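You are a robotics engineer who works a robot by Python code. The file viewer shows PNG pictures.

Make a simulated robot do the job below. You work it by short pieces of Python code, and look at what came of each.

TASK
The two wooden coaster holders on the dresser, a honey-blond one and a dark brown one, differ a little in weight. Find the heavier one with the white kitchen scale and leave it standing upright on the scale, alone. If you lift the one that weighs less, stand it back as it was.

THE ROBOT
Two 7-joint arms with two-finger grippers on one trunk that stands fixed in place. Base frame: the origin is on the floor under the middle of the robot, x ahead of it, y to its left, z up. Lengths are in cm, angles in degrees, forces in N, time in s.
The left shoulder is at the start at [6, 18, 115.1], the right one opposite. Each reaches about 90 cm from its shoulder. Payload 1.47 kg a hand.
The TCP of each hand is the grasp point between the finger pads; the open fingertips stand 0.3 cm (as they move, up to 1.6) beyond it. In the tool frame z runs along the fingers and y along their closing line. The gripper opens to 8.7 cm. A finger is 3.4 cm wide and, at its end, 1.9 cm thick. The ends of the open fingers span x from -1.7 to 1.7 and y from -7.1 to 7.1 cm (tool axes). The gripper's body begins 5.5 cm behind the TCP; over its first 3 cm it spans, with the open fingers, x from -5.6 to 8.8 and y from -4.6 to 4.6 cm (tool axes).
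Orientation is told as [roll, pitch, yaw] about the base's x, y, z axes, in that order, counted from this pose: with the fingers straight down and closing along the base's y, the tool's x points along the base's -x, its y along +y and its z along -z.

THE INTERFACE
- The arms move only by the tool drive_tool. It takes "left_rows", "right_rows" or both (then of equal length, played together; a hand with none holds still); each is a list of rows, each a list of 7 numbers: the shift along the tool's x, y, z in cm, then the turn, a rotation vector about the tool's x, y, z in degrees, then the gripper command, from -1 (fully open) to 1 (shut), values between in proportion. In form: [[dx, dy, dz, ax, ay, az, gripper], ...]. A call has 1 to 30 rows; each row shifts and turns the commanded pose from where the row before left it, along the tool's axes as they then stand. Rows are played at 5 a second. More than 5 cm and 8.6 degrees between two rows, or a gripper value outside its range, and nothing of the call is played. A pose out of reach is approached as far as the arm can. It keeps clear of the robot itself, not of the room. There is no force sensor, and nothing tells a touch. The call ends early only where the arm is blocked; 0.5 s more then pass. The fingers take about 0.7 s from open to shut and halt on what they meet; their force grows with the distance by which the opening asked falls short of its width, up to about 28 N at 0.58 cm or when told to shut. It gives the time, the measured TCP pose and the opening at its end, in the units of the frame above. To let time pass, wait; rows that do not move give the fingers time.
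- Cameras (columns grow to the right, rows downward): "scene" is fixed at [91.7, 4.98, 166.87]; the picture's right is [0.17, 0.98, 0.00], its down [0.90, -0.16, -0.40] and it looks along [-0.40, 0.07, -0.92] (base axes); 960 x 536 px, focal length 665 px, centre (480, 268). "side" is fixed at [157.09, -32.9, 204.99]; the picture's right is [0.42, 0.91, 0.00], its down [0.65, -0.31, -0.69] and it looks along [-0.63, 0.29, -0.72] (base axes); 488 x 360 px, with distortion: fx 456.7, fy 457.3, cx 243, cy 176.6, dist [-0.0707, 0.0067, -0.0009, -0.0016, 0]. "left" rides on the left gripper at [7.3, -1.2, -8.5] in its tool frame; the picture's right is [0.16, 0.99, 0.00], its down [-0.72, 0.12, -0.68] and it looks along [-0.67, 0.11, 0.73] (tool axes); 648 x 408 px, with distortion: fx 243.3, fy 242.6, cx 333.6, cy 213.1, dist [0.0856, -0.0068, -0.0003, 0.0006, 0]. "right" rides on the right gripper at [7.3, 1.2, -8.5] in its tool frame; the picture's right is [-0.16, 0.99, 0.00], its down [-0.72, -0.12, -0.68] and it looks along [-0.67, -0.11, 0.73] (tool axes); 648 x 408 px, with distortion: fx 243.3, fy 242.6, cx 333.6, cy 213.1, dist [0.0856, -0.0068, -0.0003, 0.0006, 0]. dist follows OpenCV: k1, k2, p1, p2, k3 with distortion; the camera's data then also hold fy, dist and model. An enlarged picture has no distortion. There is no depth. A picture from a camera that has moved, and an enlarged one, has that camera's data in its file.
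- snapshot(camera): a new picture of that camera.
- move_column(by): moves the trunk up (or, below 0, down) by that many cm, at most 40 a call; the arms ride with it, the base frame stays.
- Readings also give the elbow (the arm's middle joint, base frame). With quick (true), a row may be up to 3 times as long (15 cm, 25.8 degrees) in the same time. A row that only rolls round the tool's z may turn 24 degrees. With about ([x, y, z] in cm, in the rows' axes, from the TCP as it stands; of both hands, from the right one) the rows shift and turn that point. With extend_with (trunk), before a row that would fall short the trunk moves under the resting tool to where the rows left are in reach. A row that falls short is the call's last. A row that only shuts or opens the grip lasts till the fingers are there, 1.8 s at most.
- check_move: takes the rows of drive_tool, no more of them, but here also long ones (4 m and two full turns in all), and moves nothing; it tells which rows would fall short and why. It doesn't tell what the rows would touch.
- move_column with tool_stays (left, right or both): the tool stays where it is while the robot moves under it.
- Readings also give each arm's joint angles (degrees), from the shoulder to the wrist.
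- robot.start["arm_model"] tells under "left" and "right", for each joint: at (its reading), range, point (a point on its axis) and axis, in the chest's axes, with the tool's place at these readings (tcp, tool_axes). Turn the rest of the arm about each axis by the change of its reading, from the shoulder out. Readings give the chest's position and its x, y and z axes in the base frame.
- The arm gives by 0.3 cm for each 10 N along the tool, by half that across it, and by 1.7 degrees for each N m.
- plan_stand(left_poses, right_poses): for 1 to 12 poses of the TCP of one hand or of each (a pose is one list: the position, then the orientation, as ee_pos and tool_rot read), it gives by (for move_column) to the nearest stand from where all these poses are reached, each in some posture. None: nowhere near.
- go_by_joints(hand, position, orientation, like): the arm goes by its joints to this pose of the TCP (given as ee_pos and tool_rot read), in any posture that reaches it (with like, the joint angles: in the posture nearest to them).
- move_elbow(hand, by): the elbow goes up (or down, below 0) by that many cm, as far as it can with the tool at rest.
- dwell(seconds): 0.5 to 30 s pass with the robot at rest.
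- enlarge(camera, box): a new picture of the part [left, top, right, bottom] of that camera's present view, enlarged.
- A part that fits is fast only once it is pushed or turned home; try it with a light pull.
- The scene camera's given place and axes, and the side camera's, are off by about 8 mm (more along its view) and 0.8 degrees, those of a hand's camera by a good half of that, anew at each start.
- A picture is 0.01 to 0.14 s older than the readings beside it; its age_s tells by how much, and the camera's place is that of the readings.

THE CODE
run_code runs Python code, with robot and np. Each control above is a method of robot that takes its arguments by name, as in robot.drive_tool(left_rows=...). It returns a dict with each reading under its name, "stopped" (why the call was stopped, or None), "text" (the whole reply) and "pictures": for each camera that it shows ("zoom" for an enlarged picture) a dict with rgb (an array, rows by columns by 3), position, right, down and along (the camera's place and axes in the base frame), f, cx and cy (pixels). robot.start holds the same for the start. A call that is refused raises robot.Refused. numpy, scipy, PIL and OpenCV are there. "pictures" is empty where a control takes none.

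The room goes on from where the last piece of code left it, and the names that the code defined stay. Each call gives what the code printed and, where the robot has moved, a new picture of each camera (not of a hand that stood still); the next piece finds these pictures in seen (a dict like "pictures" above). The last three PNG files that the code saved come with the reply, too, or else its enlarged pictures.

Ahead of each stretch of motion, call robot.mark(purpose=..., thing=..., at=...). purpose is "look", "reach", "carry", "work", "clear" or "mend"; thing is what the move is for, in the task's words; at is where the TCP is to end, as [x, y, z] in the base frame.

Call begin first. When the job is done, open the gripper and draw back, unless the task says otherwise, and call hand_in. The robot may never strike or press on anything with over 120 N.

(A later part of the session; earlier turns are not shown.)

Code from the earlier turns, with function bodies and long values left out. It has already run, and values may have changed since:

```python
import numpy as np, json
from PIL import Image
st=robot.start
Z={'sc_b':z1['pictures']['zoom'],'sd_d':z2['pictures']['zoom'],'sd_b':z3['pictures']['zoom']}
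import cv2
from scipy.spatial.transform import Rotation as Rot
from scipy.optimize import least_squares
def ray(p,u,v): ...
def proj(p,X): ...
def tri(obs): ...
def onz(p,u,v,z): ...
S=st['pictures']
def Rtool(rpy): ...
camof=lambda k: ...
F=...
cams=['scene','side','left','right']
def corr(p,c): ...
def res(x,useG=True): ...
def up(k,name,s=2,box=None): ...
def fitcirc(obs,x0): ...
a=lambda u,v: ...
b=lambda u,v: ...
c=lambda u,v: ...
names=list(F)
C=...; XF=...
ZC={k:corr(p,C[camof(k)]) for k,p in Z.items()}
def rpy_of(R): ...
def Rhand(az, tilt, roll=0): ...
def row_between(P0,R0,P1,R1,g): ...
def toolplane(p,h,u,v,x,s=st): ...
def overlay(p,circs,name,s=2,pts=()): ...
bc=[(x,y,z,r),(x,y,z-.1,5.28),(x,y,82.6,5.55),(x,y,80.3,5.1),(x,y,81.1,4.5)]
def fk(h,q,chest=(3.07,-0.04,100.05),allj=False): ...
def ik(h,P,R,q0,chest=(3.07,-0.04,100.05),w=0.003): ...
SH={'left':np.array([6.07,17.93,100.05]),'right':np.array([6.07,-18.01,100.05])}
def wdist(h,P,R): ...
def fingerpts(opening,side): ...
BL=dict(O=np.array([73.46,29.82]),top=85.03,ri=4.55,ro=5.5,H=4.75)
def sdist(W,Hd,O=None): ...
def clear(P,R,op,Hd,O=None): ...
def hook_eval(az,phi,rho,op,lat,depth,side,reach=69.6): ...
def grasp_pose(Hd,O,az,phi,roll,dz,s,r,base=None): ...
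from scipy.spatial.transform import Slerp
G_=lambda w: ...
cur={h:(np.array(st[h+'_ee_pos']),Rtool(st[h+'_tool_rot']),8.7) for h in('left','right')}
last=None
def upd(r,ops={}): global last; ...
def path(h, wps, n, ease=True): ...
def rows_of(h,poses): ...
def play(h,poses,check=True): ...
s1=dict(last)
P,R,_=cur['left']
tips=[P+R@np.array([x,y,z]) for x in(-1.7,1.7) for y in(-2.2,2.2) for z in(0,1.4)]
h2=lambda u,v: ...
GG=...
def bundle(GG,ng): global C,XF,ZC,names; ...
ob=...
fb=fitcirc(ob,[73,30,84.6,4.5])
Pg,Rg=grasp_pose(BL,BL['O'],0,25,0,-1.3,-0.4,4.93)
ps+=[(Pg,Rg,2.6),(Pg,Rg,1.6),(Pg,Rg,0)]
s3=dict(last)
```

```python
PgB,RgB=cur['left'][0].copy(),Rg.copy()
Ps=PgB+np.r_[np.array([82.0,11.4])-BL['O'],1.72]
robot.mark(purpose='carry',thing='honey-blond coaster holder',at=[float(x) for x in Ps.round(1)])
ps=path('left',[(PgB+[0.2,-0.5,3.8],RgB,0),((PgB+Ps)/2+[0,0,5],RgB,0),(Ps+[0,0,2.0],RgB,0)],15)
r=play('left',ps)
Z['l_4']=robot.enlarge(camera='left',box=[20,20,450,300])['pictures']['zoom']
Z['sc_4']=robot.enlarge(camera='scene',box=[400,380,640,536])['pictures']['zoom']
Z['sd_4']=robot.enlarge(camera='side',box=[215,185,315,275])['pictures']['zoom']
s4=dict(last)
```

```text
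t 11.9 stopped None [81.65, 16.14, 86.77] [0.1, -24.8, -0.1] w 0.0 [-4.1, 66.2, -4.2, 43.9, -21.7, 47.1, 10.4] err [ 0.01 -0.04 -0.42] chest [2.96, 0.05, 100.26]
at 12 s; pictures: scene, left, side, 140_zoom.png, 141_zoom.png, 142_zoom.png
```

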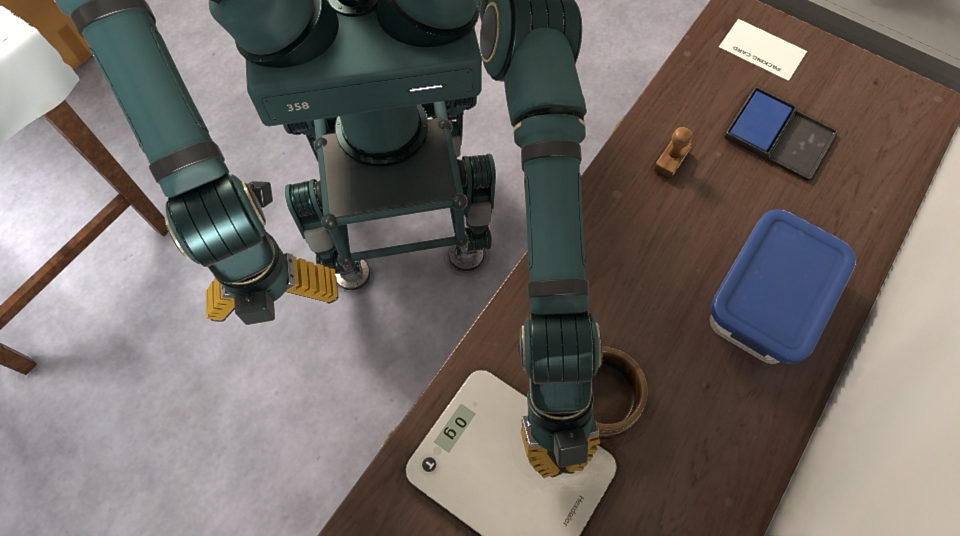

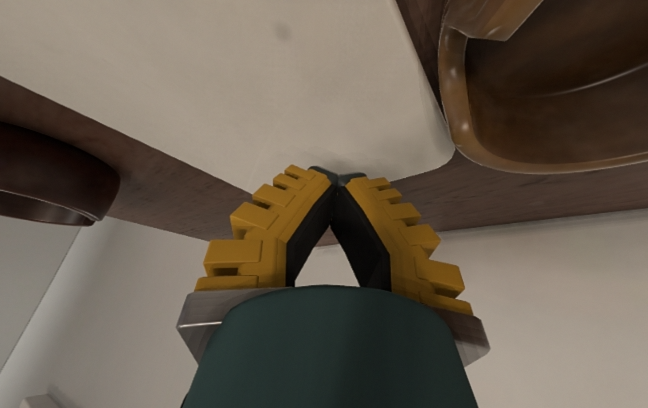

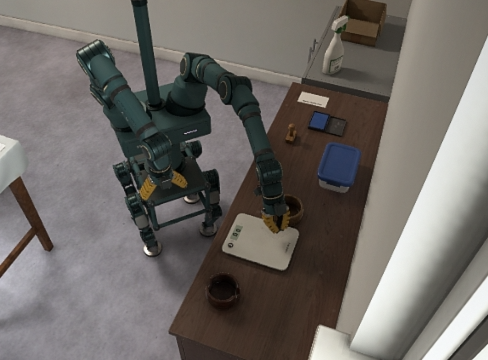

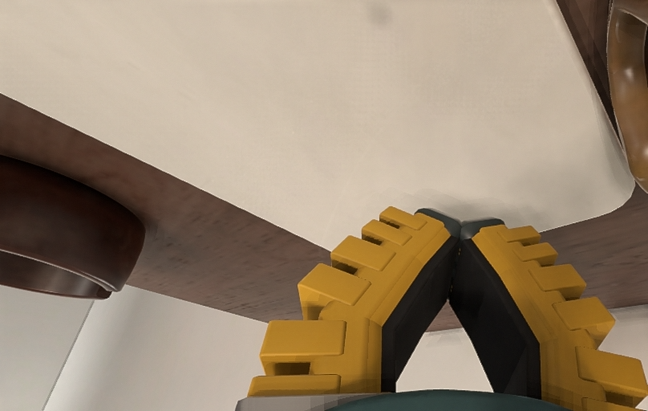

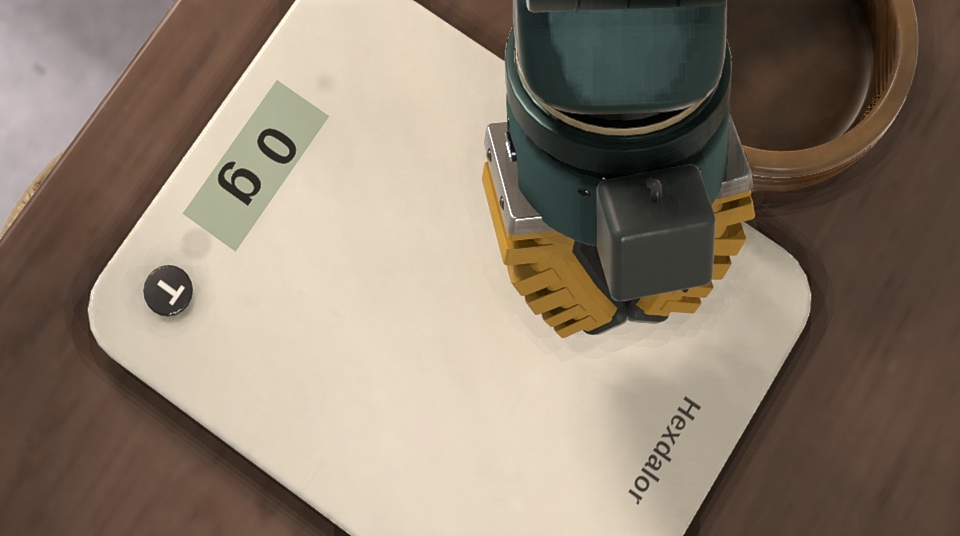

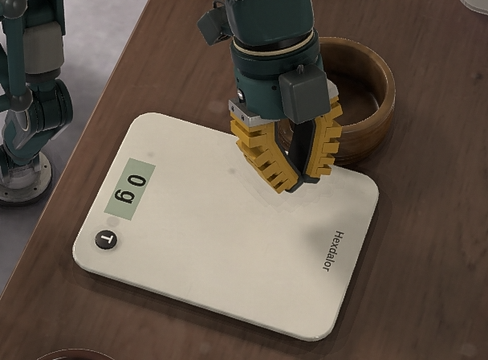

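```python
Z['sc_5']=robot.enlarge(camera='scene',box=[530,330,690,450])['pictures']['zoom']
Z['l_5']=robot.enlarge(camera='left',box=[390,0,648,200])['pictures']['zoom']
Z['sd_5']=robot.enlarge(camera='side',box=[250,180,330,250])['pictures']['zoom']
for k in Z: ZC[k]=corr(Z[k],C[camof(k)])
print('closed, front',[toolplane(ZC['sc_4'],'left',u,v,-1.7,s4)[1:].tolist() for u,v in[(574,243),(578,268),(600,295),(619,312),(626,318),(592,333),(561,336),(510,265)]])
print('closed, back L',[toolplane(ZC['l_4'],'left',u,v,1.7,s4)[1:].tolist() for u,v in[(383,392),(382,330),(412,282),(449,235),(460,222),(425,209),(390,207),(262,352)]])
print('closed, back R',[toolplane(ZC['l_4'],'left',u,v,1.7,s4)[1:].tolist() for u,v in[(541,395),(540,345),(510,290),(473,238),(462,226),(500,220),(533,228),(612,312)]])
print('grip, back L',[toolplane(ZC['l_3'],'left',u,v,1.7,s3)[1:].tolist() for u,v in[(285,348),(284,287),(310,243)]])
print('grip, back R',[toolplane(ZC['l_3'],'left',u,v,1.7,s3)[1:].tolist() for u,v in[(439,352),(438,303),(410,248),(384,200),(376,188),(410,185),(445,197)]])
print('grip, front',[toolplane(ZC['sc_3'],'left',u,v,-1.7,s3)[1:].tolist() for u,v in[(506,213),(497,240),(510,285),(516,320),(522,330),(485,344),(457,343),(558,308),(556,322),(590,325)]])
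print('button',onz(ZC['sc_4'],168,291,81.85).round(2),XF['T'].round(2))
```

```text
closed, front [[-1.81, -4.18], [-1.69, -2.7], [-0.95, -0.86], [-0.29, 0.4], [-0.04, 0.85], [-1.23, 1.37], [-2.31, 1.19], [-3.94, -3.63]]
closed, back L [[-1.45, -5.34], [-1.68, -3.89], [-1.18, -2.31], [-0.29, -0.17], [0.04, 0.57], [-1.07, 1.02], [-2.14, 0.86], [-3.85, -4.73]]
closed, back R [[1.66, -5.1], [1.85, -3.85], [1.33, -2.17], [0.42, -0.16], [0.1, 0.37], [1.33, 0.99], [2.39, 0.8], [3.99, -2.53]]
grip, back L [[-1.58, -5.23], [-1.83, -3.73], [-1.39, -2.2]]
grip, back R [[1.58, -5.01], [1.77, -3.72], [1.29, -1.93], [0.68, 0.13], [0.45, 0.73], [1.63, 1.19], [2.78, 0.76]]
grip, front [[-1.84, -4.78], [-1.98, -3.56], [-1.27, -1.21], [-0.83, 0.64], [-0.56, 1.22], [-1.76, 1.59], [-2.74, 1.26], [0.55, 0.42], [0.58, 1.13], [1.81, 1.63]]
button [79.11  0.75 81.85] [79.08  0.75 81.85]
at 12 s; pictures: 144_zoom.png, 145_zoom.png, 146_zoom.png
```

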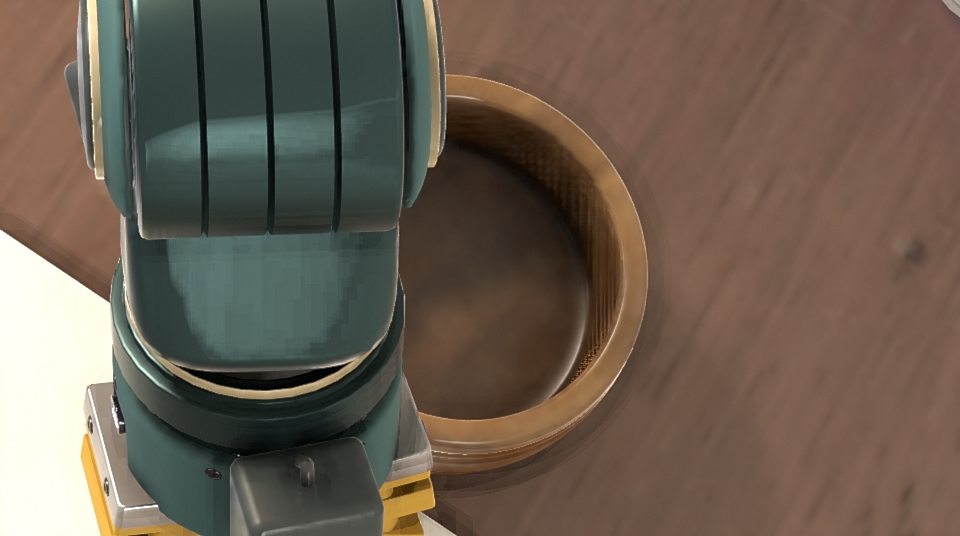

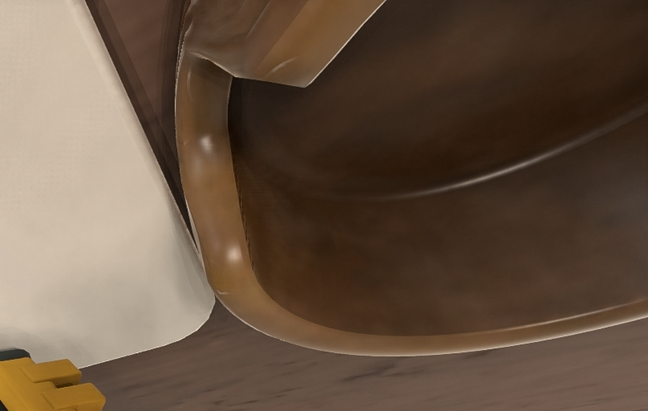

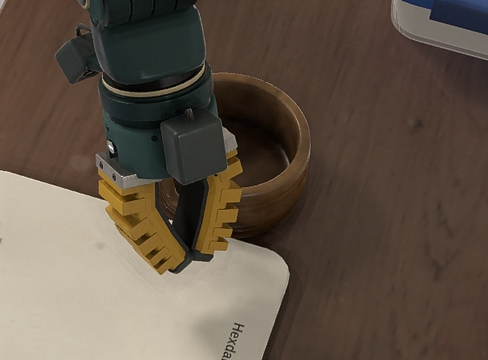

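```python
ob=[(ZC['sc_5'],u,v) for u,v in[(455,97),(560,141),(625,260),(600,355),(540,404),(460,420)]]+[(ZC['l_5'],u,v) for u,v in[(300,318),(400,335),(520,327),(640,298)]]+[(ZC['sd_5'],u,v) for u,v in[(230,82),(275,104),(296,145),(270,180)]]
fb2=fitcirc(ob,[76,25,84.7,4.5]);print(fb2)
O2=fb2[0][:2]
print('gap to scale edge',((O2[1]-O2[0])-(17.6-76.1))/2**.5)
for n,(u,v) in dict(a=(306,87),b=(250,250),c=(232,77)).items():
    for z in (84.7,82.0): 
        X=onz(ZC['l_5'],u,v,z);print(n,z,X.round(1),np.linalg.norm(X[:2]-O2).round(2),np.degrees(np.arctan2(*(X[:2]-O2)[::-1])).round(0))
bc=[(*O2,84.73,4.56),(*O2,84.6,5.28),(*O2,80.1,5.1)]
overlay(corr(seen['left'],C['left']),bc,'a.png',2);overlay(ZC['sd_5'],bc,'b.png',2);
```

```text
(array([74.25, 24.01, 84.69,  4.58]), array([ 0.1 ,  0.09,  0.18,  0.12,  0.01, -0.  , -0.07, -0.06,  0.1 ,
        0.04, -0.02, -0.38, -0.1 , -0.01]))
gap to scale edge 5.840702012600881
a 84.7 [74.4 19.5 84.7] 4.54 -89.0
a 82.0 [75.9 21.2 82. ] 3.23 -60.0
b 84.7 [77.  20.6 84.7] 4.41 -51.0
b 82.0 [79.6 22.8 82. ] 5.53 -13.0
c 84.7 [74.4 18.5 84.7] 5.5 -88.0
c 82.0 [76.  19.9 82. ] 4.45 -67.0
at 12 s; pictures: a.png, b.png
```

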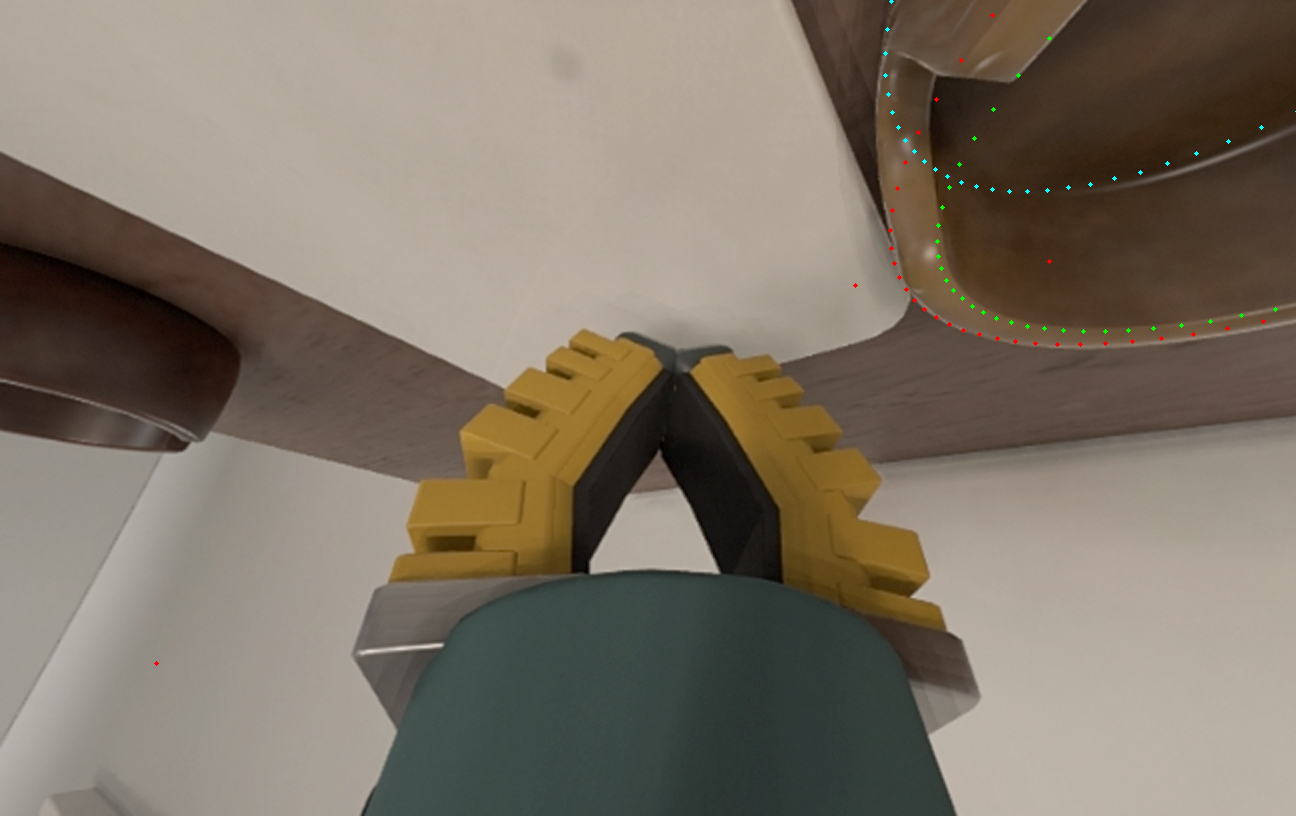

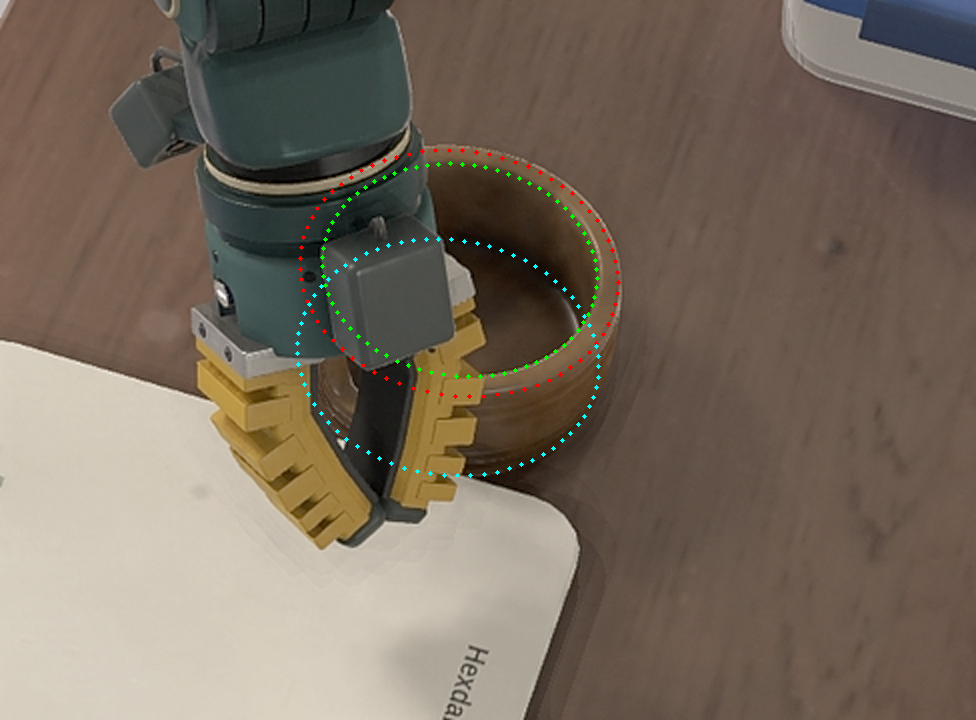

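```python
def Rwall(theta,lam,phi=0,flip=False):
    # tool y points outward (azimuth theta); wrist leans outward by lam; phi pitches about the wall normal
    R=Rot.from_euler('z',theta-90,degrees=True).as_matrix()@Rot.from_euler('y',-phi,degrees=True).as_matrix()@Rot.from_euler('x',-lam,degrees=True).as_matrix()@np.diag([-1.,1,-1])
    return R@np.diag([-1.,-1,1]) if flip else R
nn=lambda th:np.array([np.cos(np.radians(th)),np.sin(np.radians(th))])
R2=Rwall(145,17);print(R2.round(2))
P2=np.r_[O2+5.15*nn(145),83.05]
robot.mark(purpose='mend',thing='honey-blond coaster holder',at=[float(x) for x in P2.round(1)])
Rm=Slerp([0,1],Rot.from_matrix([cur['left'][1],R2]))([0.3,0.8]).as_matrix()
ps=path('left',[([79.3,18.3,90.3],Rm[0],1.2),([72.2,25.0,90.6],Rm[1],3.2),(P2+[0,0,5.2],R2,3.6)],14)
r=play('left',ps)
Z['l_6']=robot.enlarge(camera='left',box=[100,0,500,310])['pictures']['zoom']
Z['sc_6']=robot.enlarge(camera='scene',box=[520,290,720,450])['pictures']['zoom']
for k in('l_6','sc_6'): ZC[k]=corr(Z[k],C[camof(k)])
overlay(ZC['l_6'],bc,'a.png',2);overlay(ZC['sc_6'],bc[:2],'b.png',1);
```

```text
[[-0.57 -0.78  0.24]
 [-0.82  0.55 -0.17]
 [ 0.   -0.29 -0.96]]
t 15.3 stopped None [69.94, 26.96, 88.59] [-17.1, 0.1, 55.1] w 3.79 [5.4, 45.4, -5.9, 72.3, -4.3, 47.2, 46.1] err [-0.09 -0.    0.34] chest [3.03, 0.04, 100.09]
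at 15 s; pictures: scene, left, side, a.png, b.png
```

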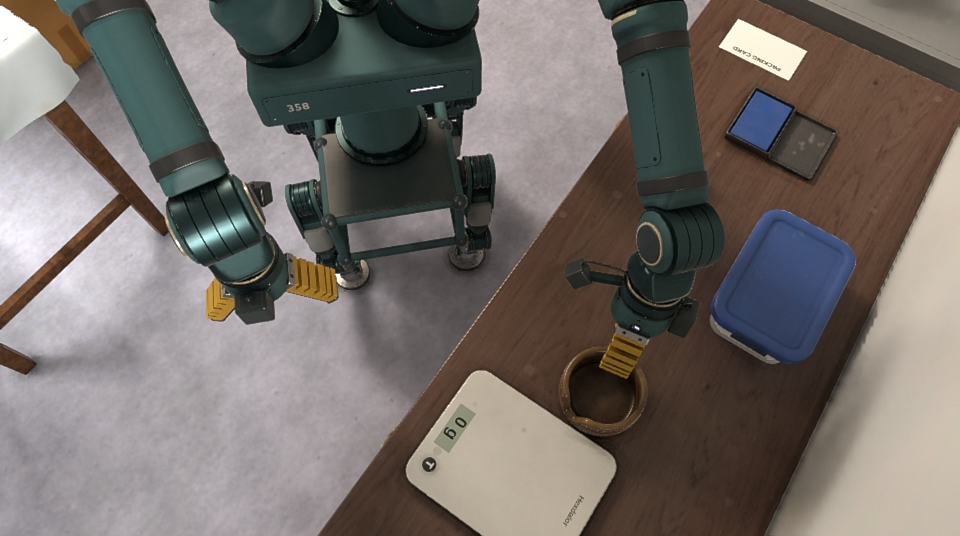

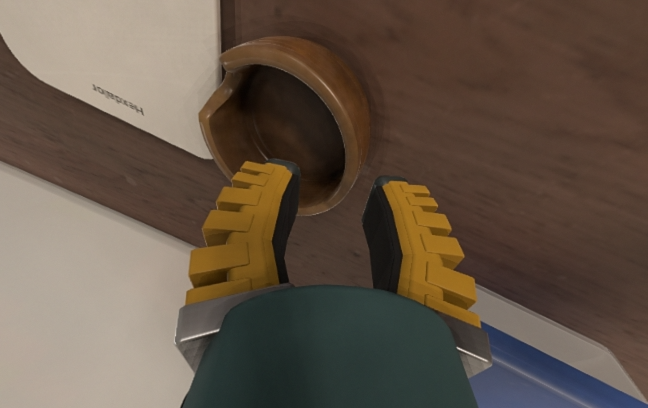

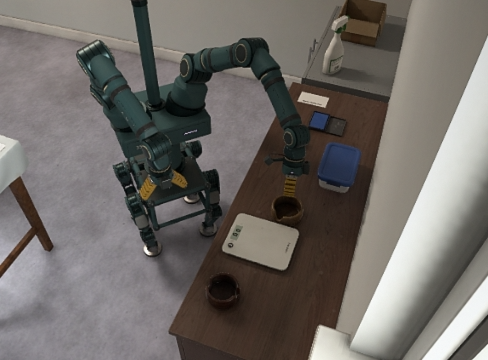

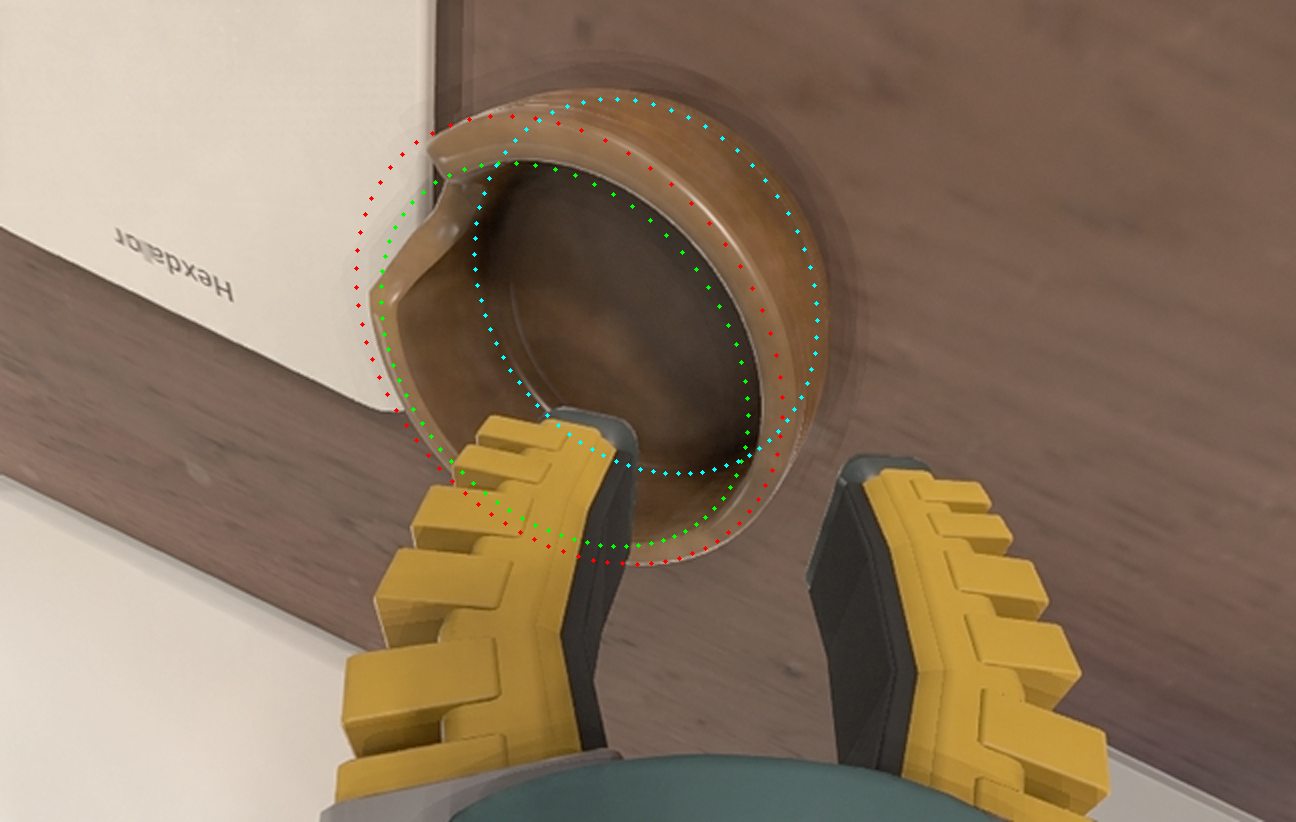

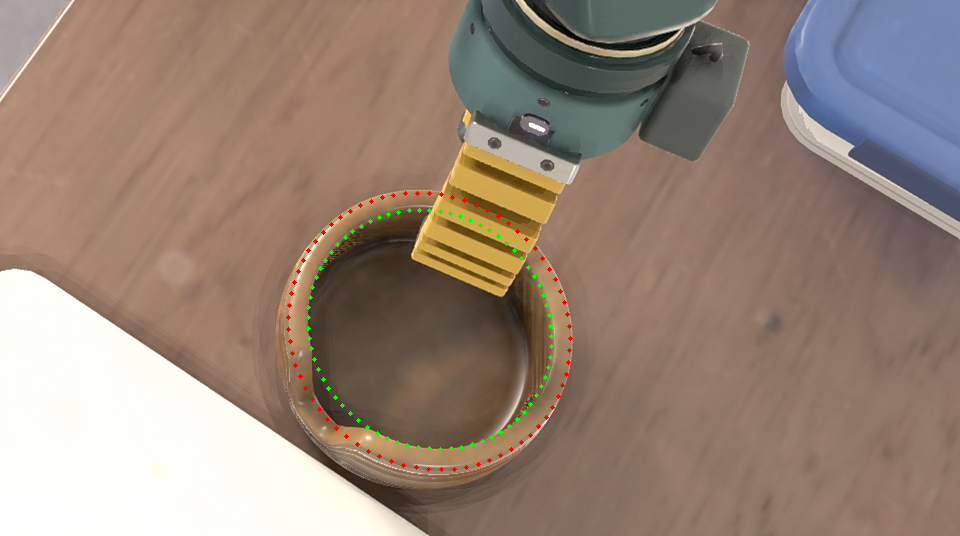

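```python
ob=[(ZC['l_6'],*h2(u,v)) for u,v in[(520,161),(620,184),(700,248),(750,335),(762,420),(735,505),(670,541),(400,350),(440,435)]]
def fitxy(obs,z,r,x0):
    s=least_squares(lambda x:[np.linalg.norm(onz(p,u,v,z)[:2]-x)-r for p,u,v in obs],x0);return s.x.round(2),np.round(s.fun,2)
print(fitxy(ob,84.73,4.56,O2))
ob2=[(ZC['sc_6'],u,v) for u,v in[(400,208),(345,235),(308,310),(550,340),(520,410),(440,447),(545,295)]]
print(fitxy(ob2,84.73,4.56,O2),fitcirc(ob+ob2,[74,24,84.7,4.5]))
O2=(fitxy(ob,84.73,4.56,O2)[0]*2+fitxy(ob2,84.73,4.56,O2)[0])/3
P2=np.r_[O2+5.15*nn(145),83.1];print(O2,P2)
robot.mark(purpose='mend',thing='honey-blond coaster holder',at=[float(x) for x in P2.round(1)])
ps=path('left',[(P2,R2,3.4)],6)+[(P2,R2,2.2),(P2,R2,1.2),(P2,R2,0)]
r=play('left',ps)
Z['l_7']=robot.enlarge(camera='left',box=[60,0,500,310])['pictures']['zoom']
s7=dict(last)
```

```text
(array([73.89, 24.12]), array([-0.02,  0.02,  0.03, -0.01, -0.05,  0.07, -0.03,  0.  ,  0.03]))
(array([74.16, 24.05]), array([ 0.01, -0.03, -0.01, -0.03, -0.06,  0.05,  0.04])) (array([74.07, 24.14, 84.51,  4.61]), array([-0.02,  0.04,  0.05,  0.03,  0.  ,  0.13,  0.04,  0.02,  0.05,
       -0.07, -0.09, -0.02, -0.09, -0.09,  0.06, -0.04]))
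[73.98       24.09666667] [69.76136697 27.05058531 83.1       ]
t 18.5 stopped None [69.81, 27.16, 83.1] [-17.0, 0.0, 55.0] w 0.3 [7.3, 49.4, -5.9, 73.8, -3.9, 41.4, 44.7] err [0.05 0.11 0.  ] chest [3.01, 0.04, 100.09]
at 19 s; pictures: scene, left, side, 154_zoom.png
```

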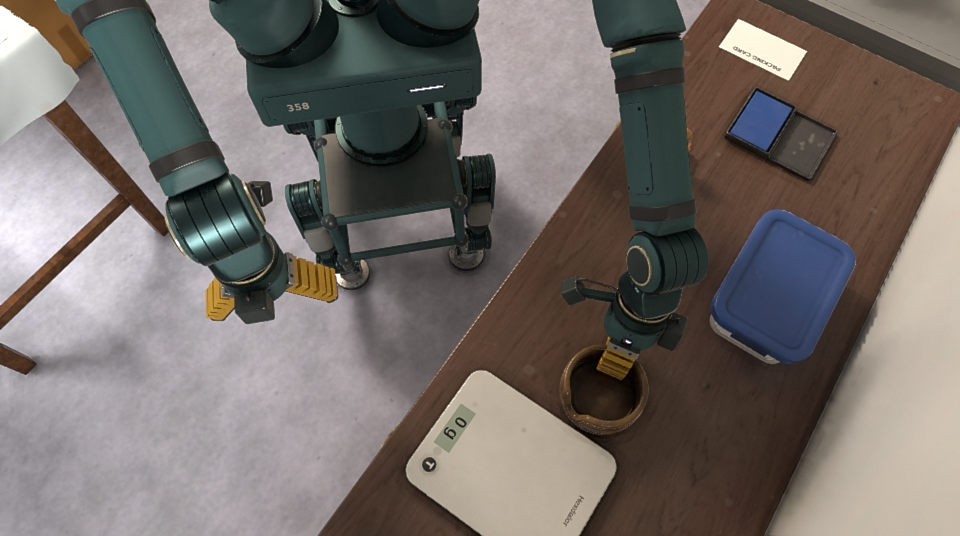

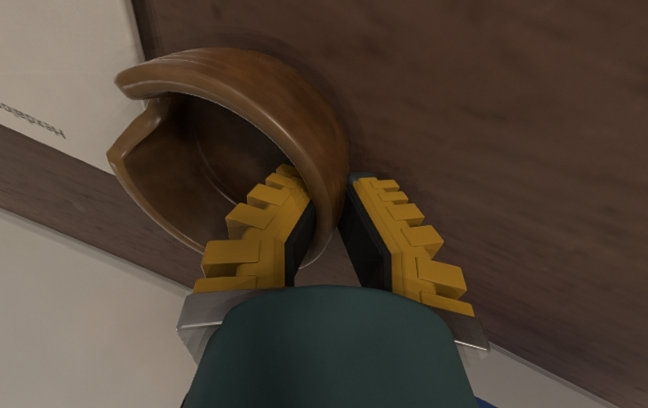

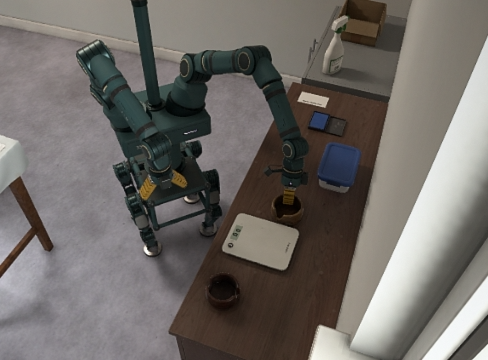

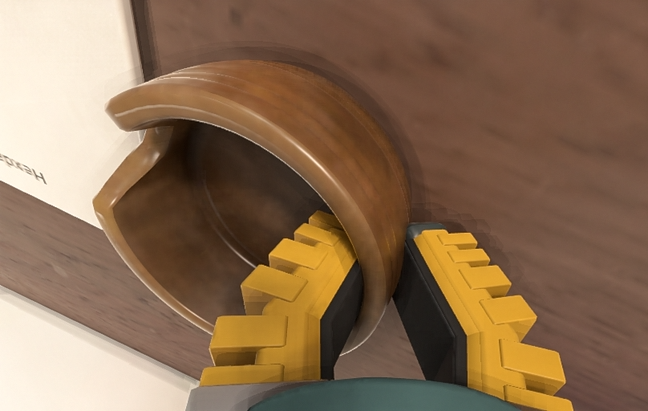

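```python
P2g=cur['left'][0].copy()
robot.mark(purpose='carry',thing='honey-blond coaster holder',at=[77.6,14.1,84.8])
r=play('left',path('left',[(P2g+[0,0,4.0],R2,0)],7))
Z['l_8']=robot.enlarge(camera='left',box=[60,0,500,310])['pictures']['zoom']
Z['sd_8']=robot.enlarge(camera='side',box=[250,160,330,240])['pictures']['zoom']
Z['sc_8']=robot.enlarge(camera='scene',box=[520,300,720,450])['pictures']['zoom']
s8=dict(last)
```

```text
t 20.3 stopped None [69.79, 27.12, 86.9] [-16.8, -0.1, 55.0] w 0.0 [5.6, 46.4, -6.4, 73.1, -4.1, 45.4, 45.7] err [-0.02 -0.04 -0.2 ] chest [3.04, 0.05, 100.09]
at 20 s; pictures: scene, left, side, 158_zoom.png, 159_zoom.png, 160_zoom.png
```

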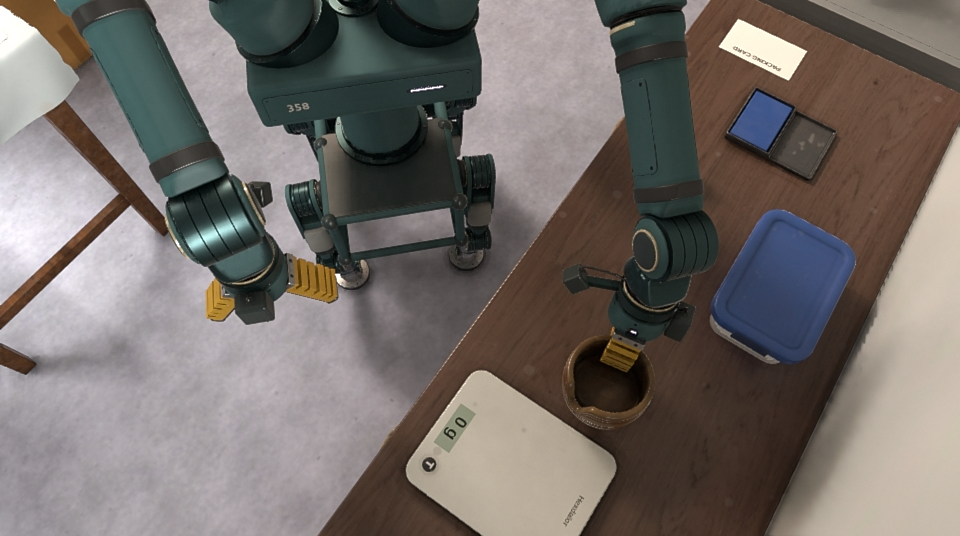

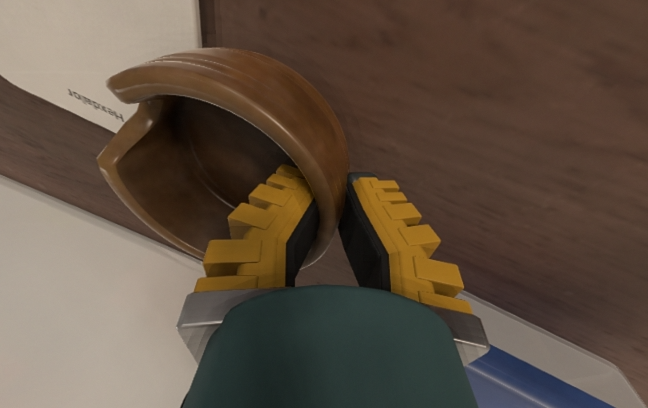

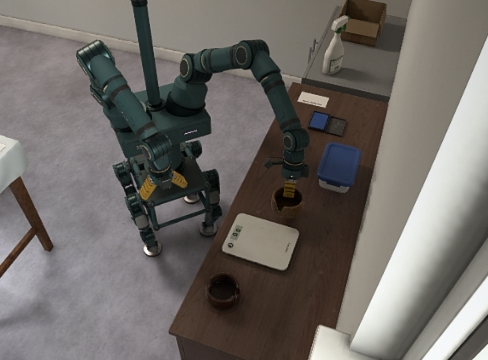

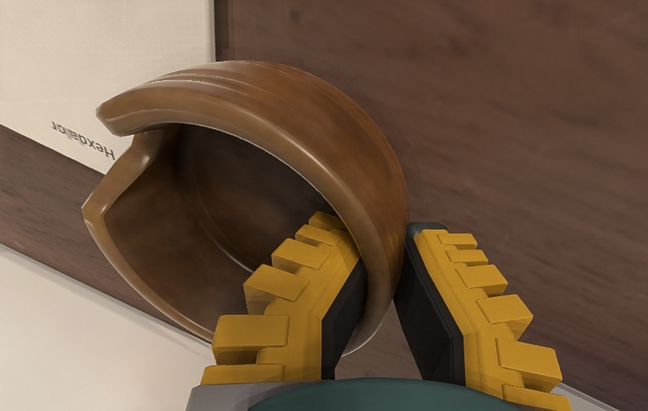

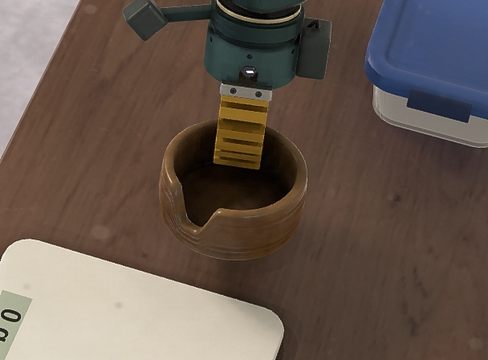

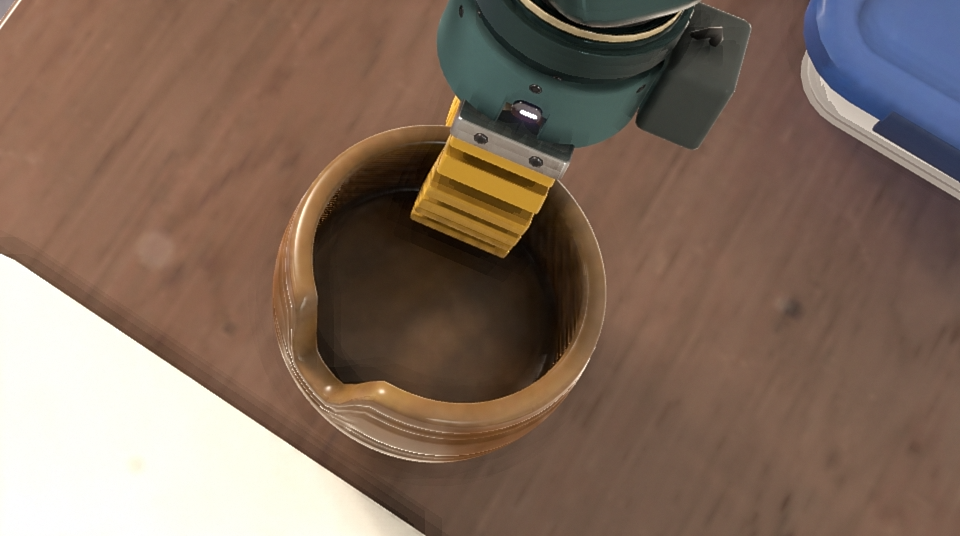

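```python
for k in Z: ZC[k]=corr(Z[k],C[camof(k)])
def fit5(obs,rad,x0):
    def r(x):
        n=np.array([x[3],x[4],1.]);n/=np.linalg.norm(n);out=[]
        for o_ in obs:
            p,u,v=o_[:3];rr=o_[3] if len(o_)>3 else rad
            o,d=ray(p,u,v);X=o+d*((x[:3]-o)@n)/(d@n);out.append(np.linalg.norm(X-x[:3])-rr)
        return np.array(out)
    s=least_squares(r,np.r_[x0,0,0],loss='soft_l1',f_scale=0.1);n=np.array([s.x[3],s.x[4],1.]);n/=np.linalg.norm(n)
    print('centre',s.x[:3].round(2),'tilt',np.degrees(np.arccos(n[2])).round(1),'toward',np.degrees(np.arctan2(n[1],n[0])).round(0),'res',s.fun.round(2))
    return s.x[:3],n
def ring(c,n,r,dz=0):
    e1=np.cross(n,[0,1,0]);e1/=np.linalg.norm(e1);e2=np.cross(n,e1);th=np.radians(np.arange(0,360,6))
    return c+n*dz+r*(np.outer(np.cos(th),e1)+np.outer(np.sin(th),e2))
ob=[(ZC['sc_8'],u,v) for u,v in[(420,142),(360,166),(322,215),(314,265),(588,280),(570,345),(520,390),(460,402),(410,394),(570,215)]]+\
   [(ZC['l_8'],u,v) for u,v in[(190,123),(250,143),(310,185),(352,237),(107,225),(150,285),(200,325)]]+\
   [(ZC['sd_8'],u,v) for u,v in[(175,160),(195,138),(295,170),(280,198),(245,209)]]
c8,n8=fit5(ob,4.56,[73.5,24.3,89])
pts=np.r_[ring(c8,n8,4.56),ring(c8,n8,5.1,-4.68)]
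print('lowest',ring(c8,n8,5.1,-4.68)[:,2].min().round(2))
overlay(ZC['l_8'],[],'a.png',2,pts);overlay(ZC['sd_8'],[],'b.png',2,pts);overlay(ZC['sc_8'],[],'c.png',1,pts);
```

```text
centre [73.77 24.31 88.73] tilt 4.6 toward 164.0 res [ 0.04  0.03  0.05  0.06  0.05  0.03  0.08  0.09  0.17  0.1  -0.04 -0.05
 -0.02  0.06  0.03 -0.07 -0.01  0.   -0.36 -0.17 -0.13 -0.16]
lowest 83.65
at 20 s; pictures: a.png, b.png, c.png
```

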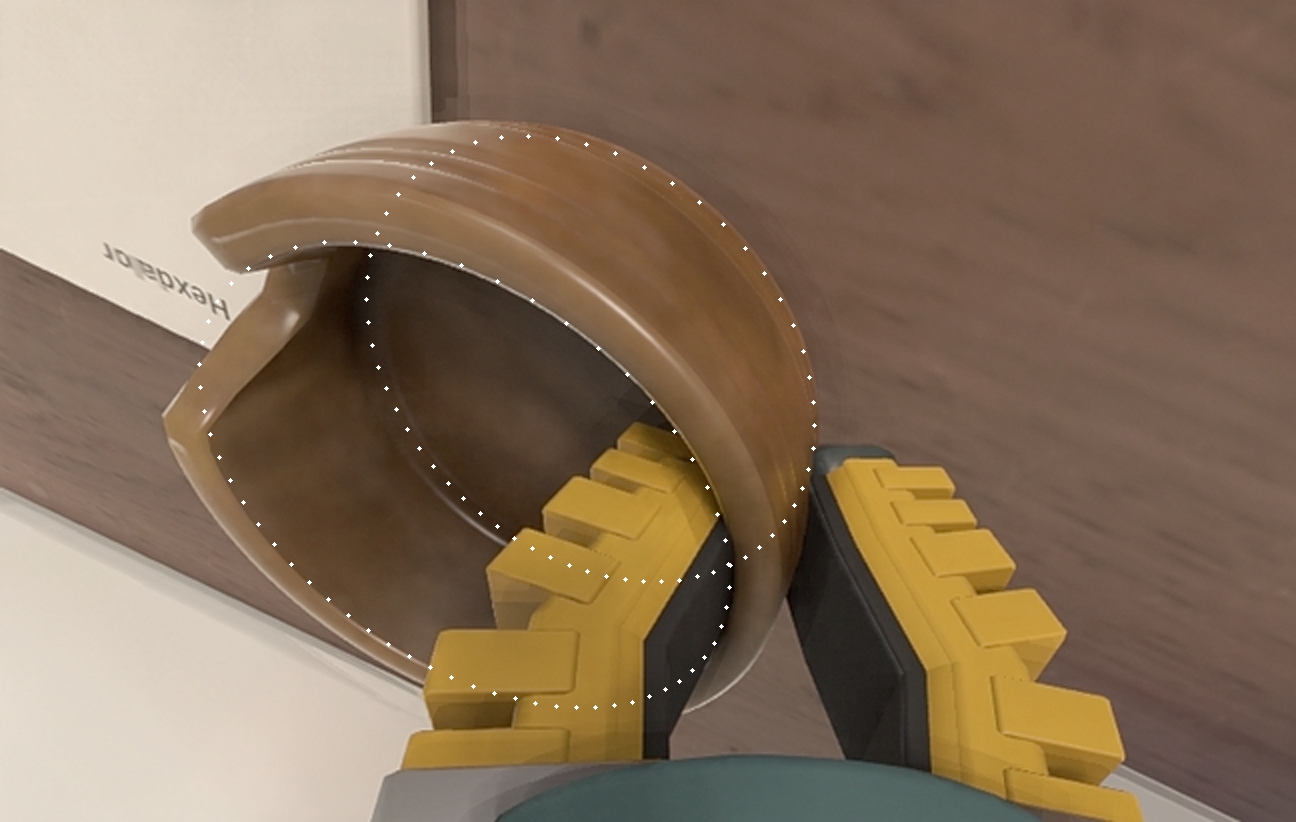

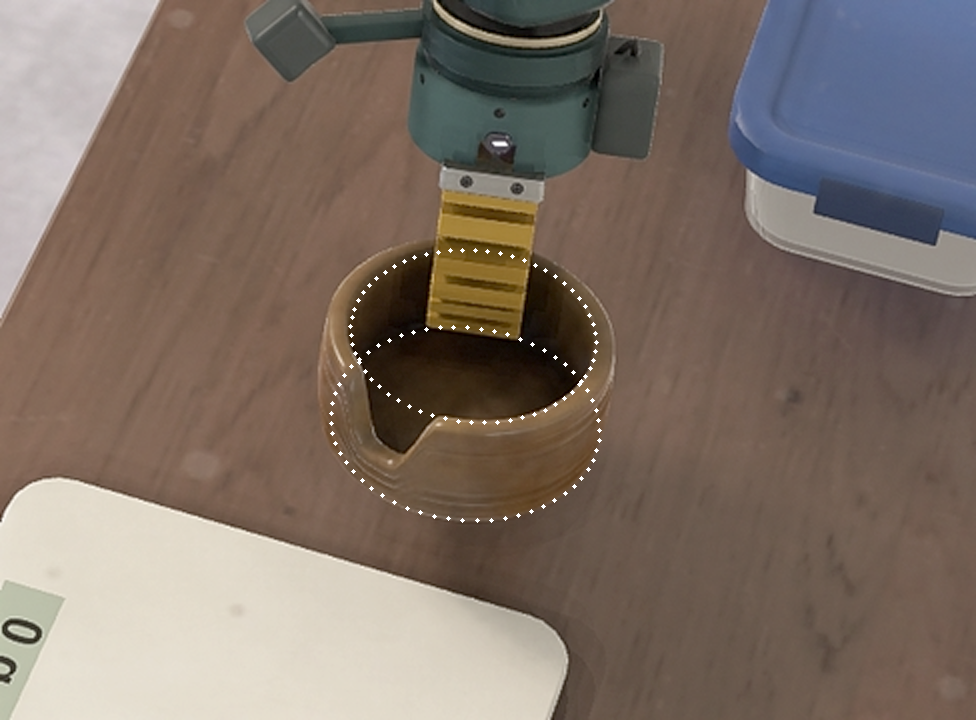

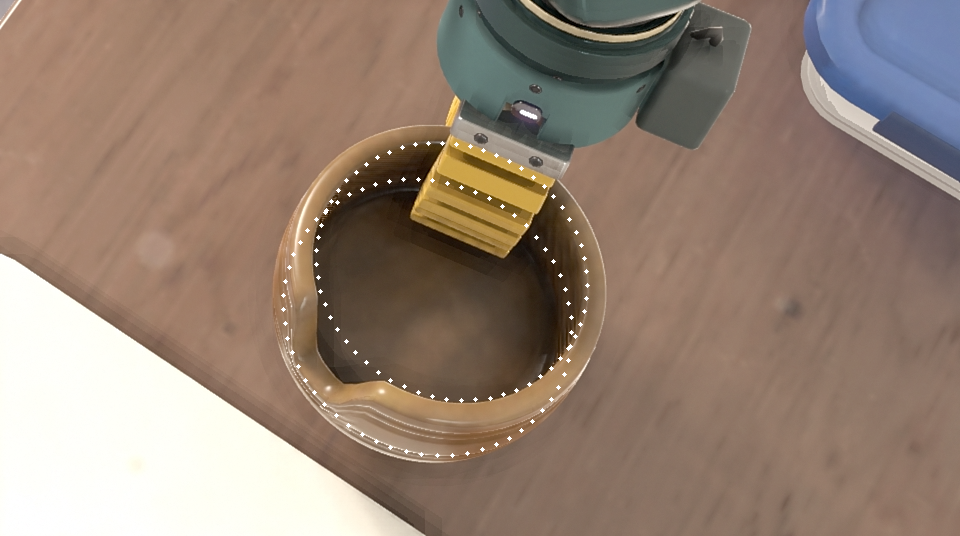

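```python
r=robot.dwell(seconds=1.0);print(r['time'],r['left_ee_pos'],r['left_width'])
Z['l_9']=robot.enlarge(camera='left',box=[60,0,500,310])['pictures']['zoom']
Z['sc_9']=robot.enlarge(camera='scene',box=[520,300,720,450])['pictures']['zoom']
def blend(a,b,name,s=2):
    ga=cv2.cvtColor(a,cv2.COLOR_RGB2GRAY);gb=cv2.cvtColor(b,cv2.COLOR_RGB2GRAY)
    Image.fromarray(cv2.resize(np.dstack([ga,gb,gb]),None,fx=s,fy=s)).save(name)
blend(Z['l_8']['rgb'],Z['l_9']['rgb'],'a.png');blend(Z['l_7']['rgb'],Z['l_9']['rgb'],'b.png')
```

```text
21.3 [69.77, 27.13, 86.92] 0.0
at 21 s; pictures: scene, side, a.png, b.png
```

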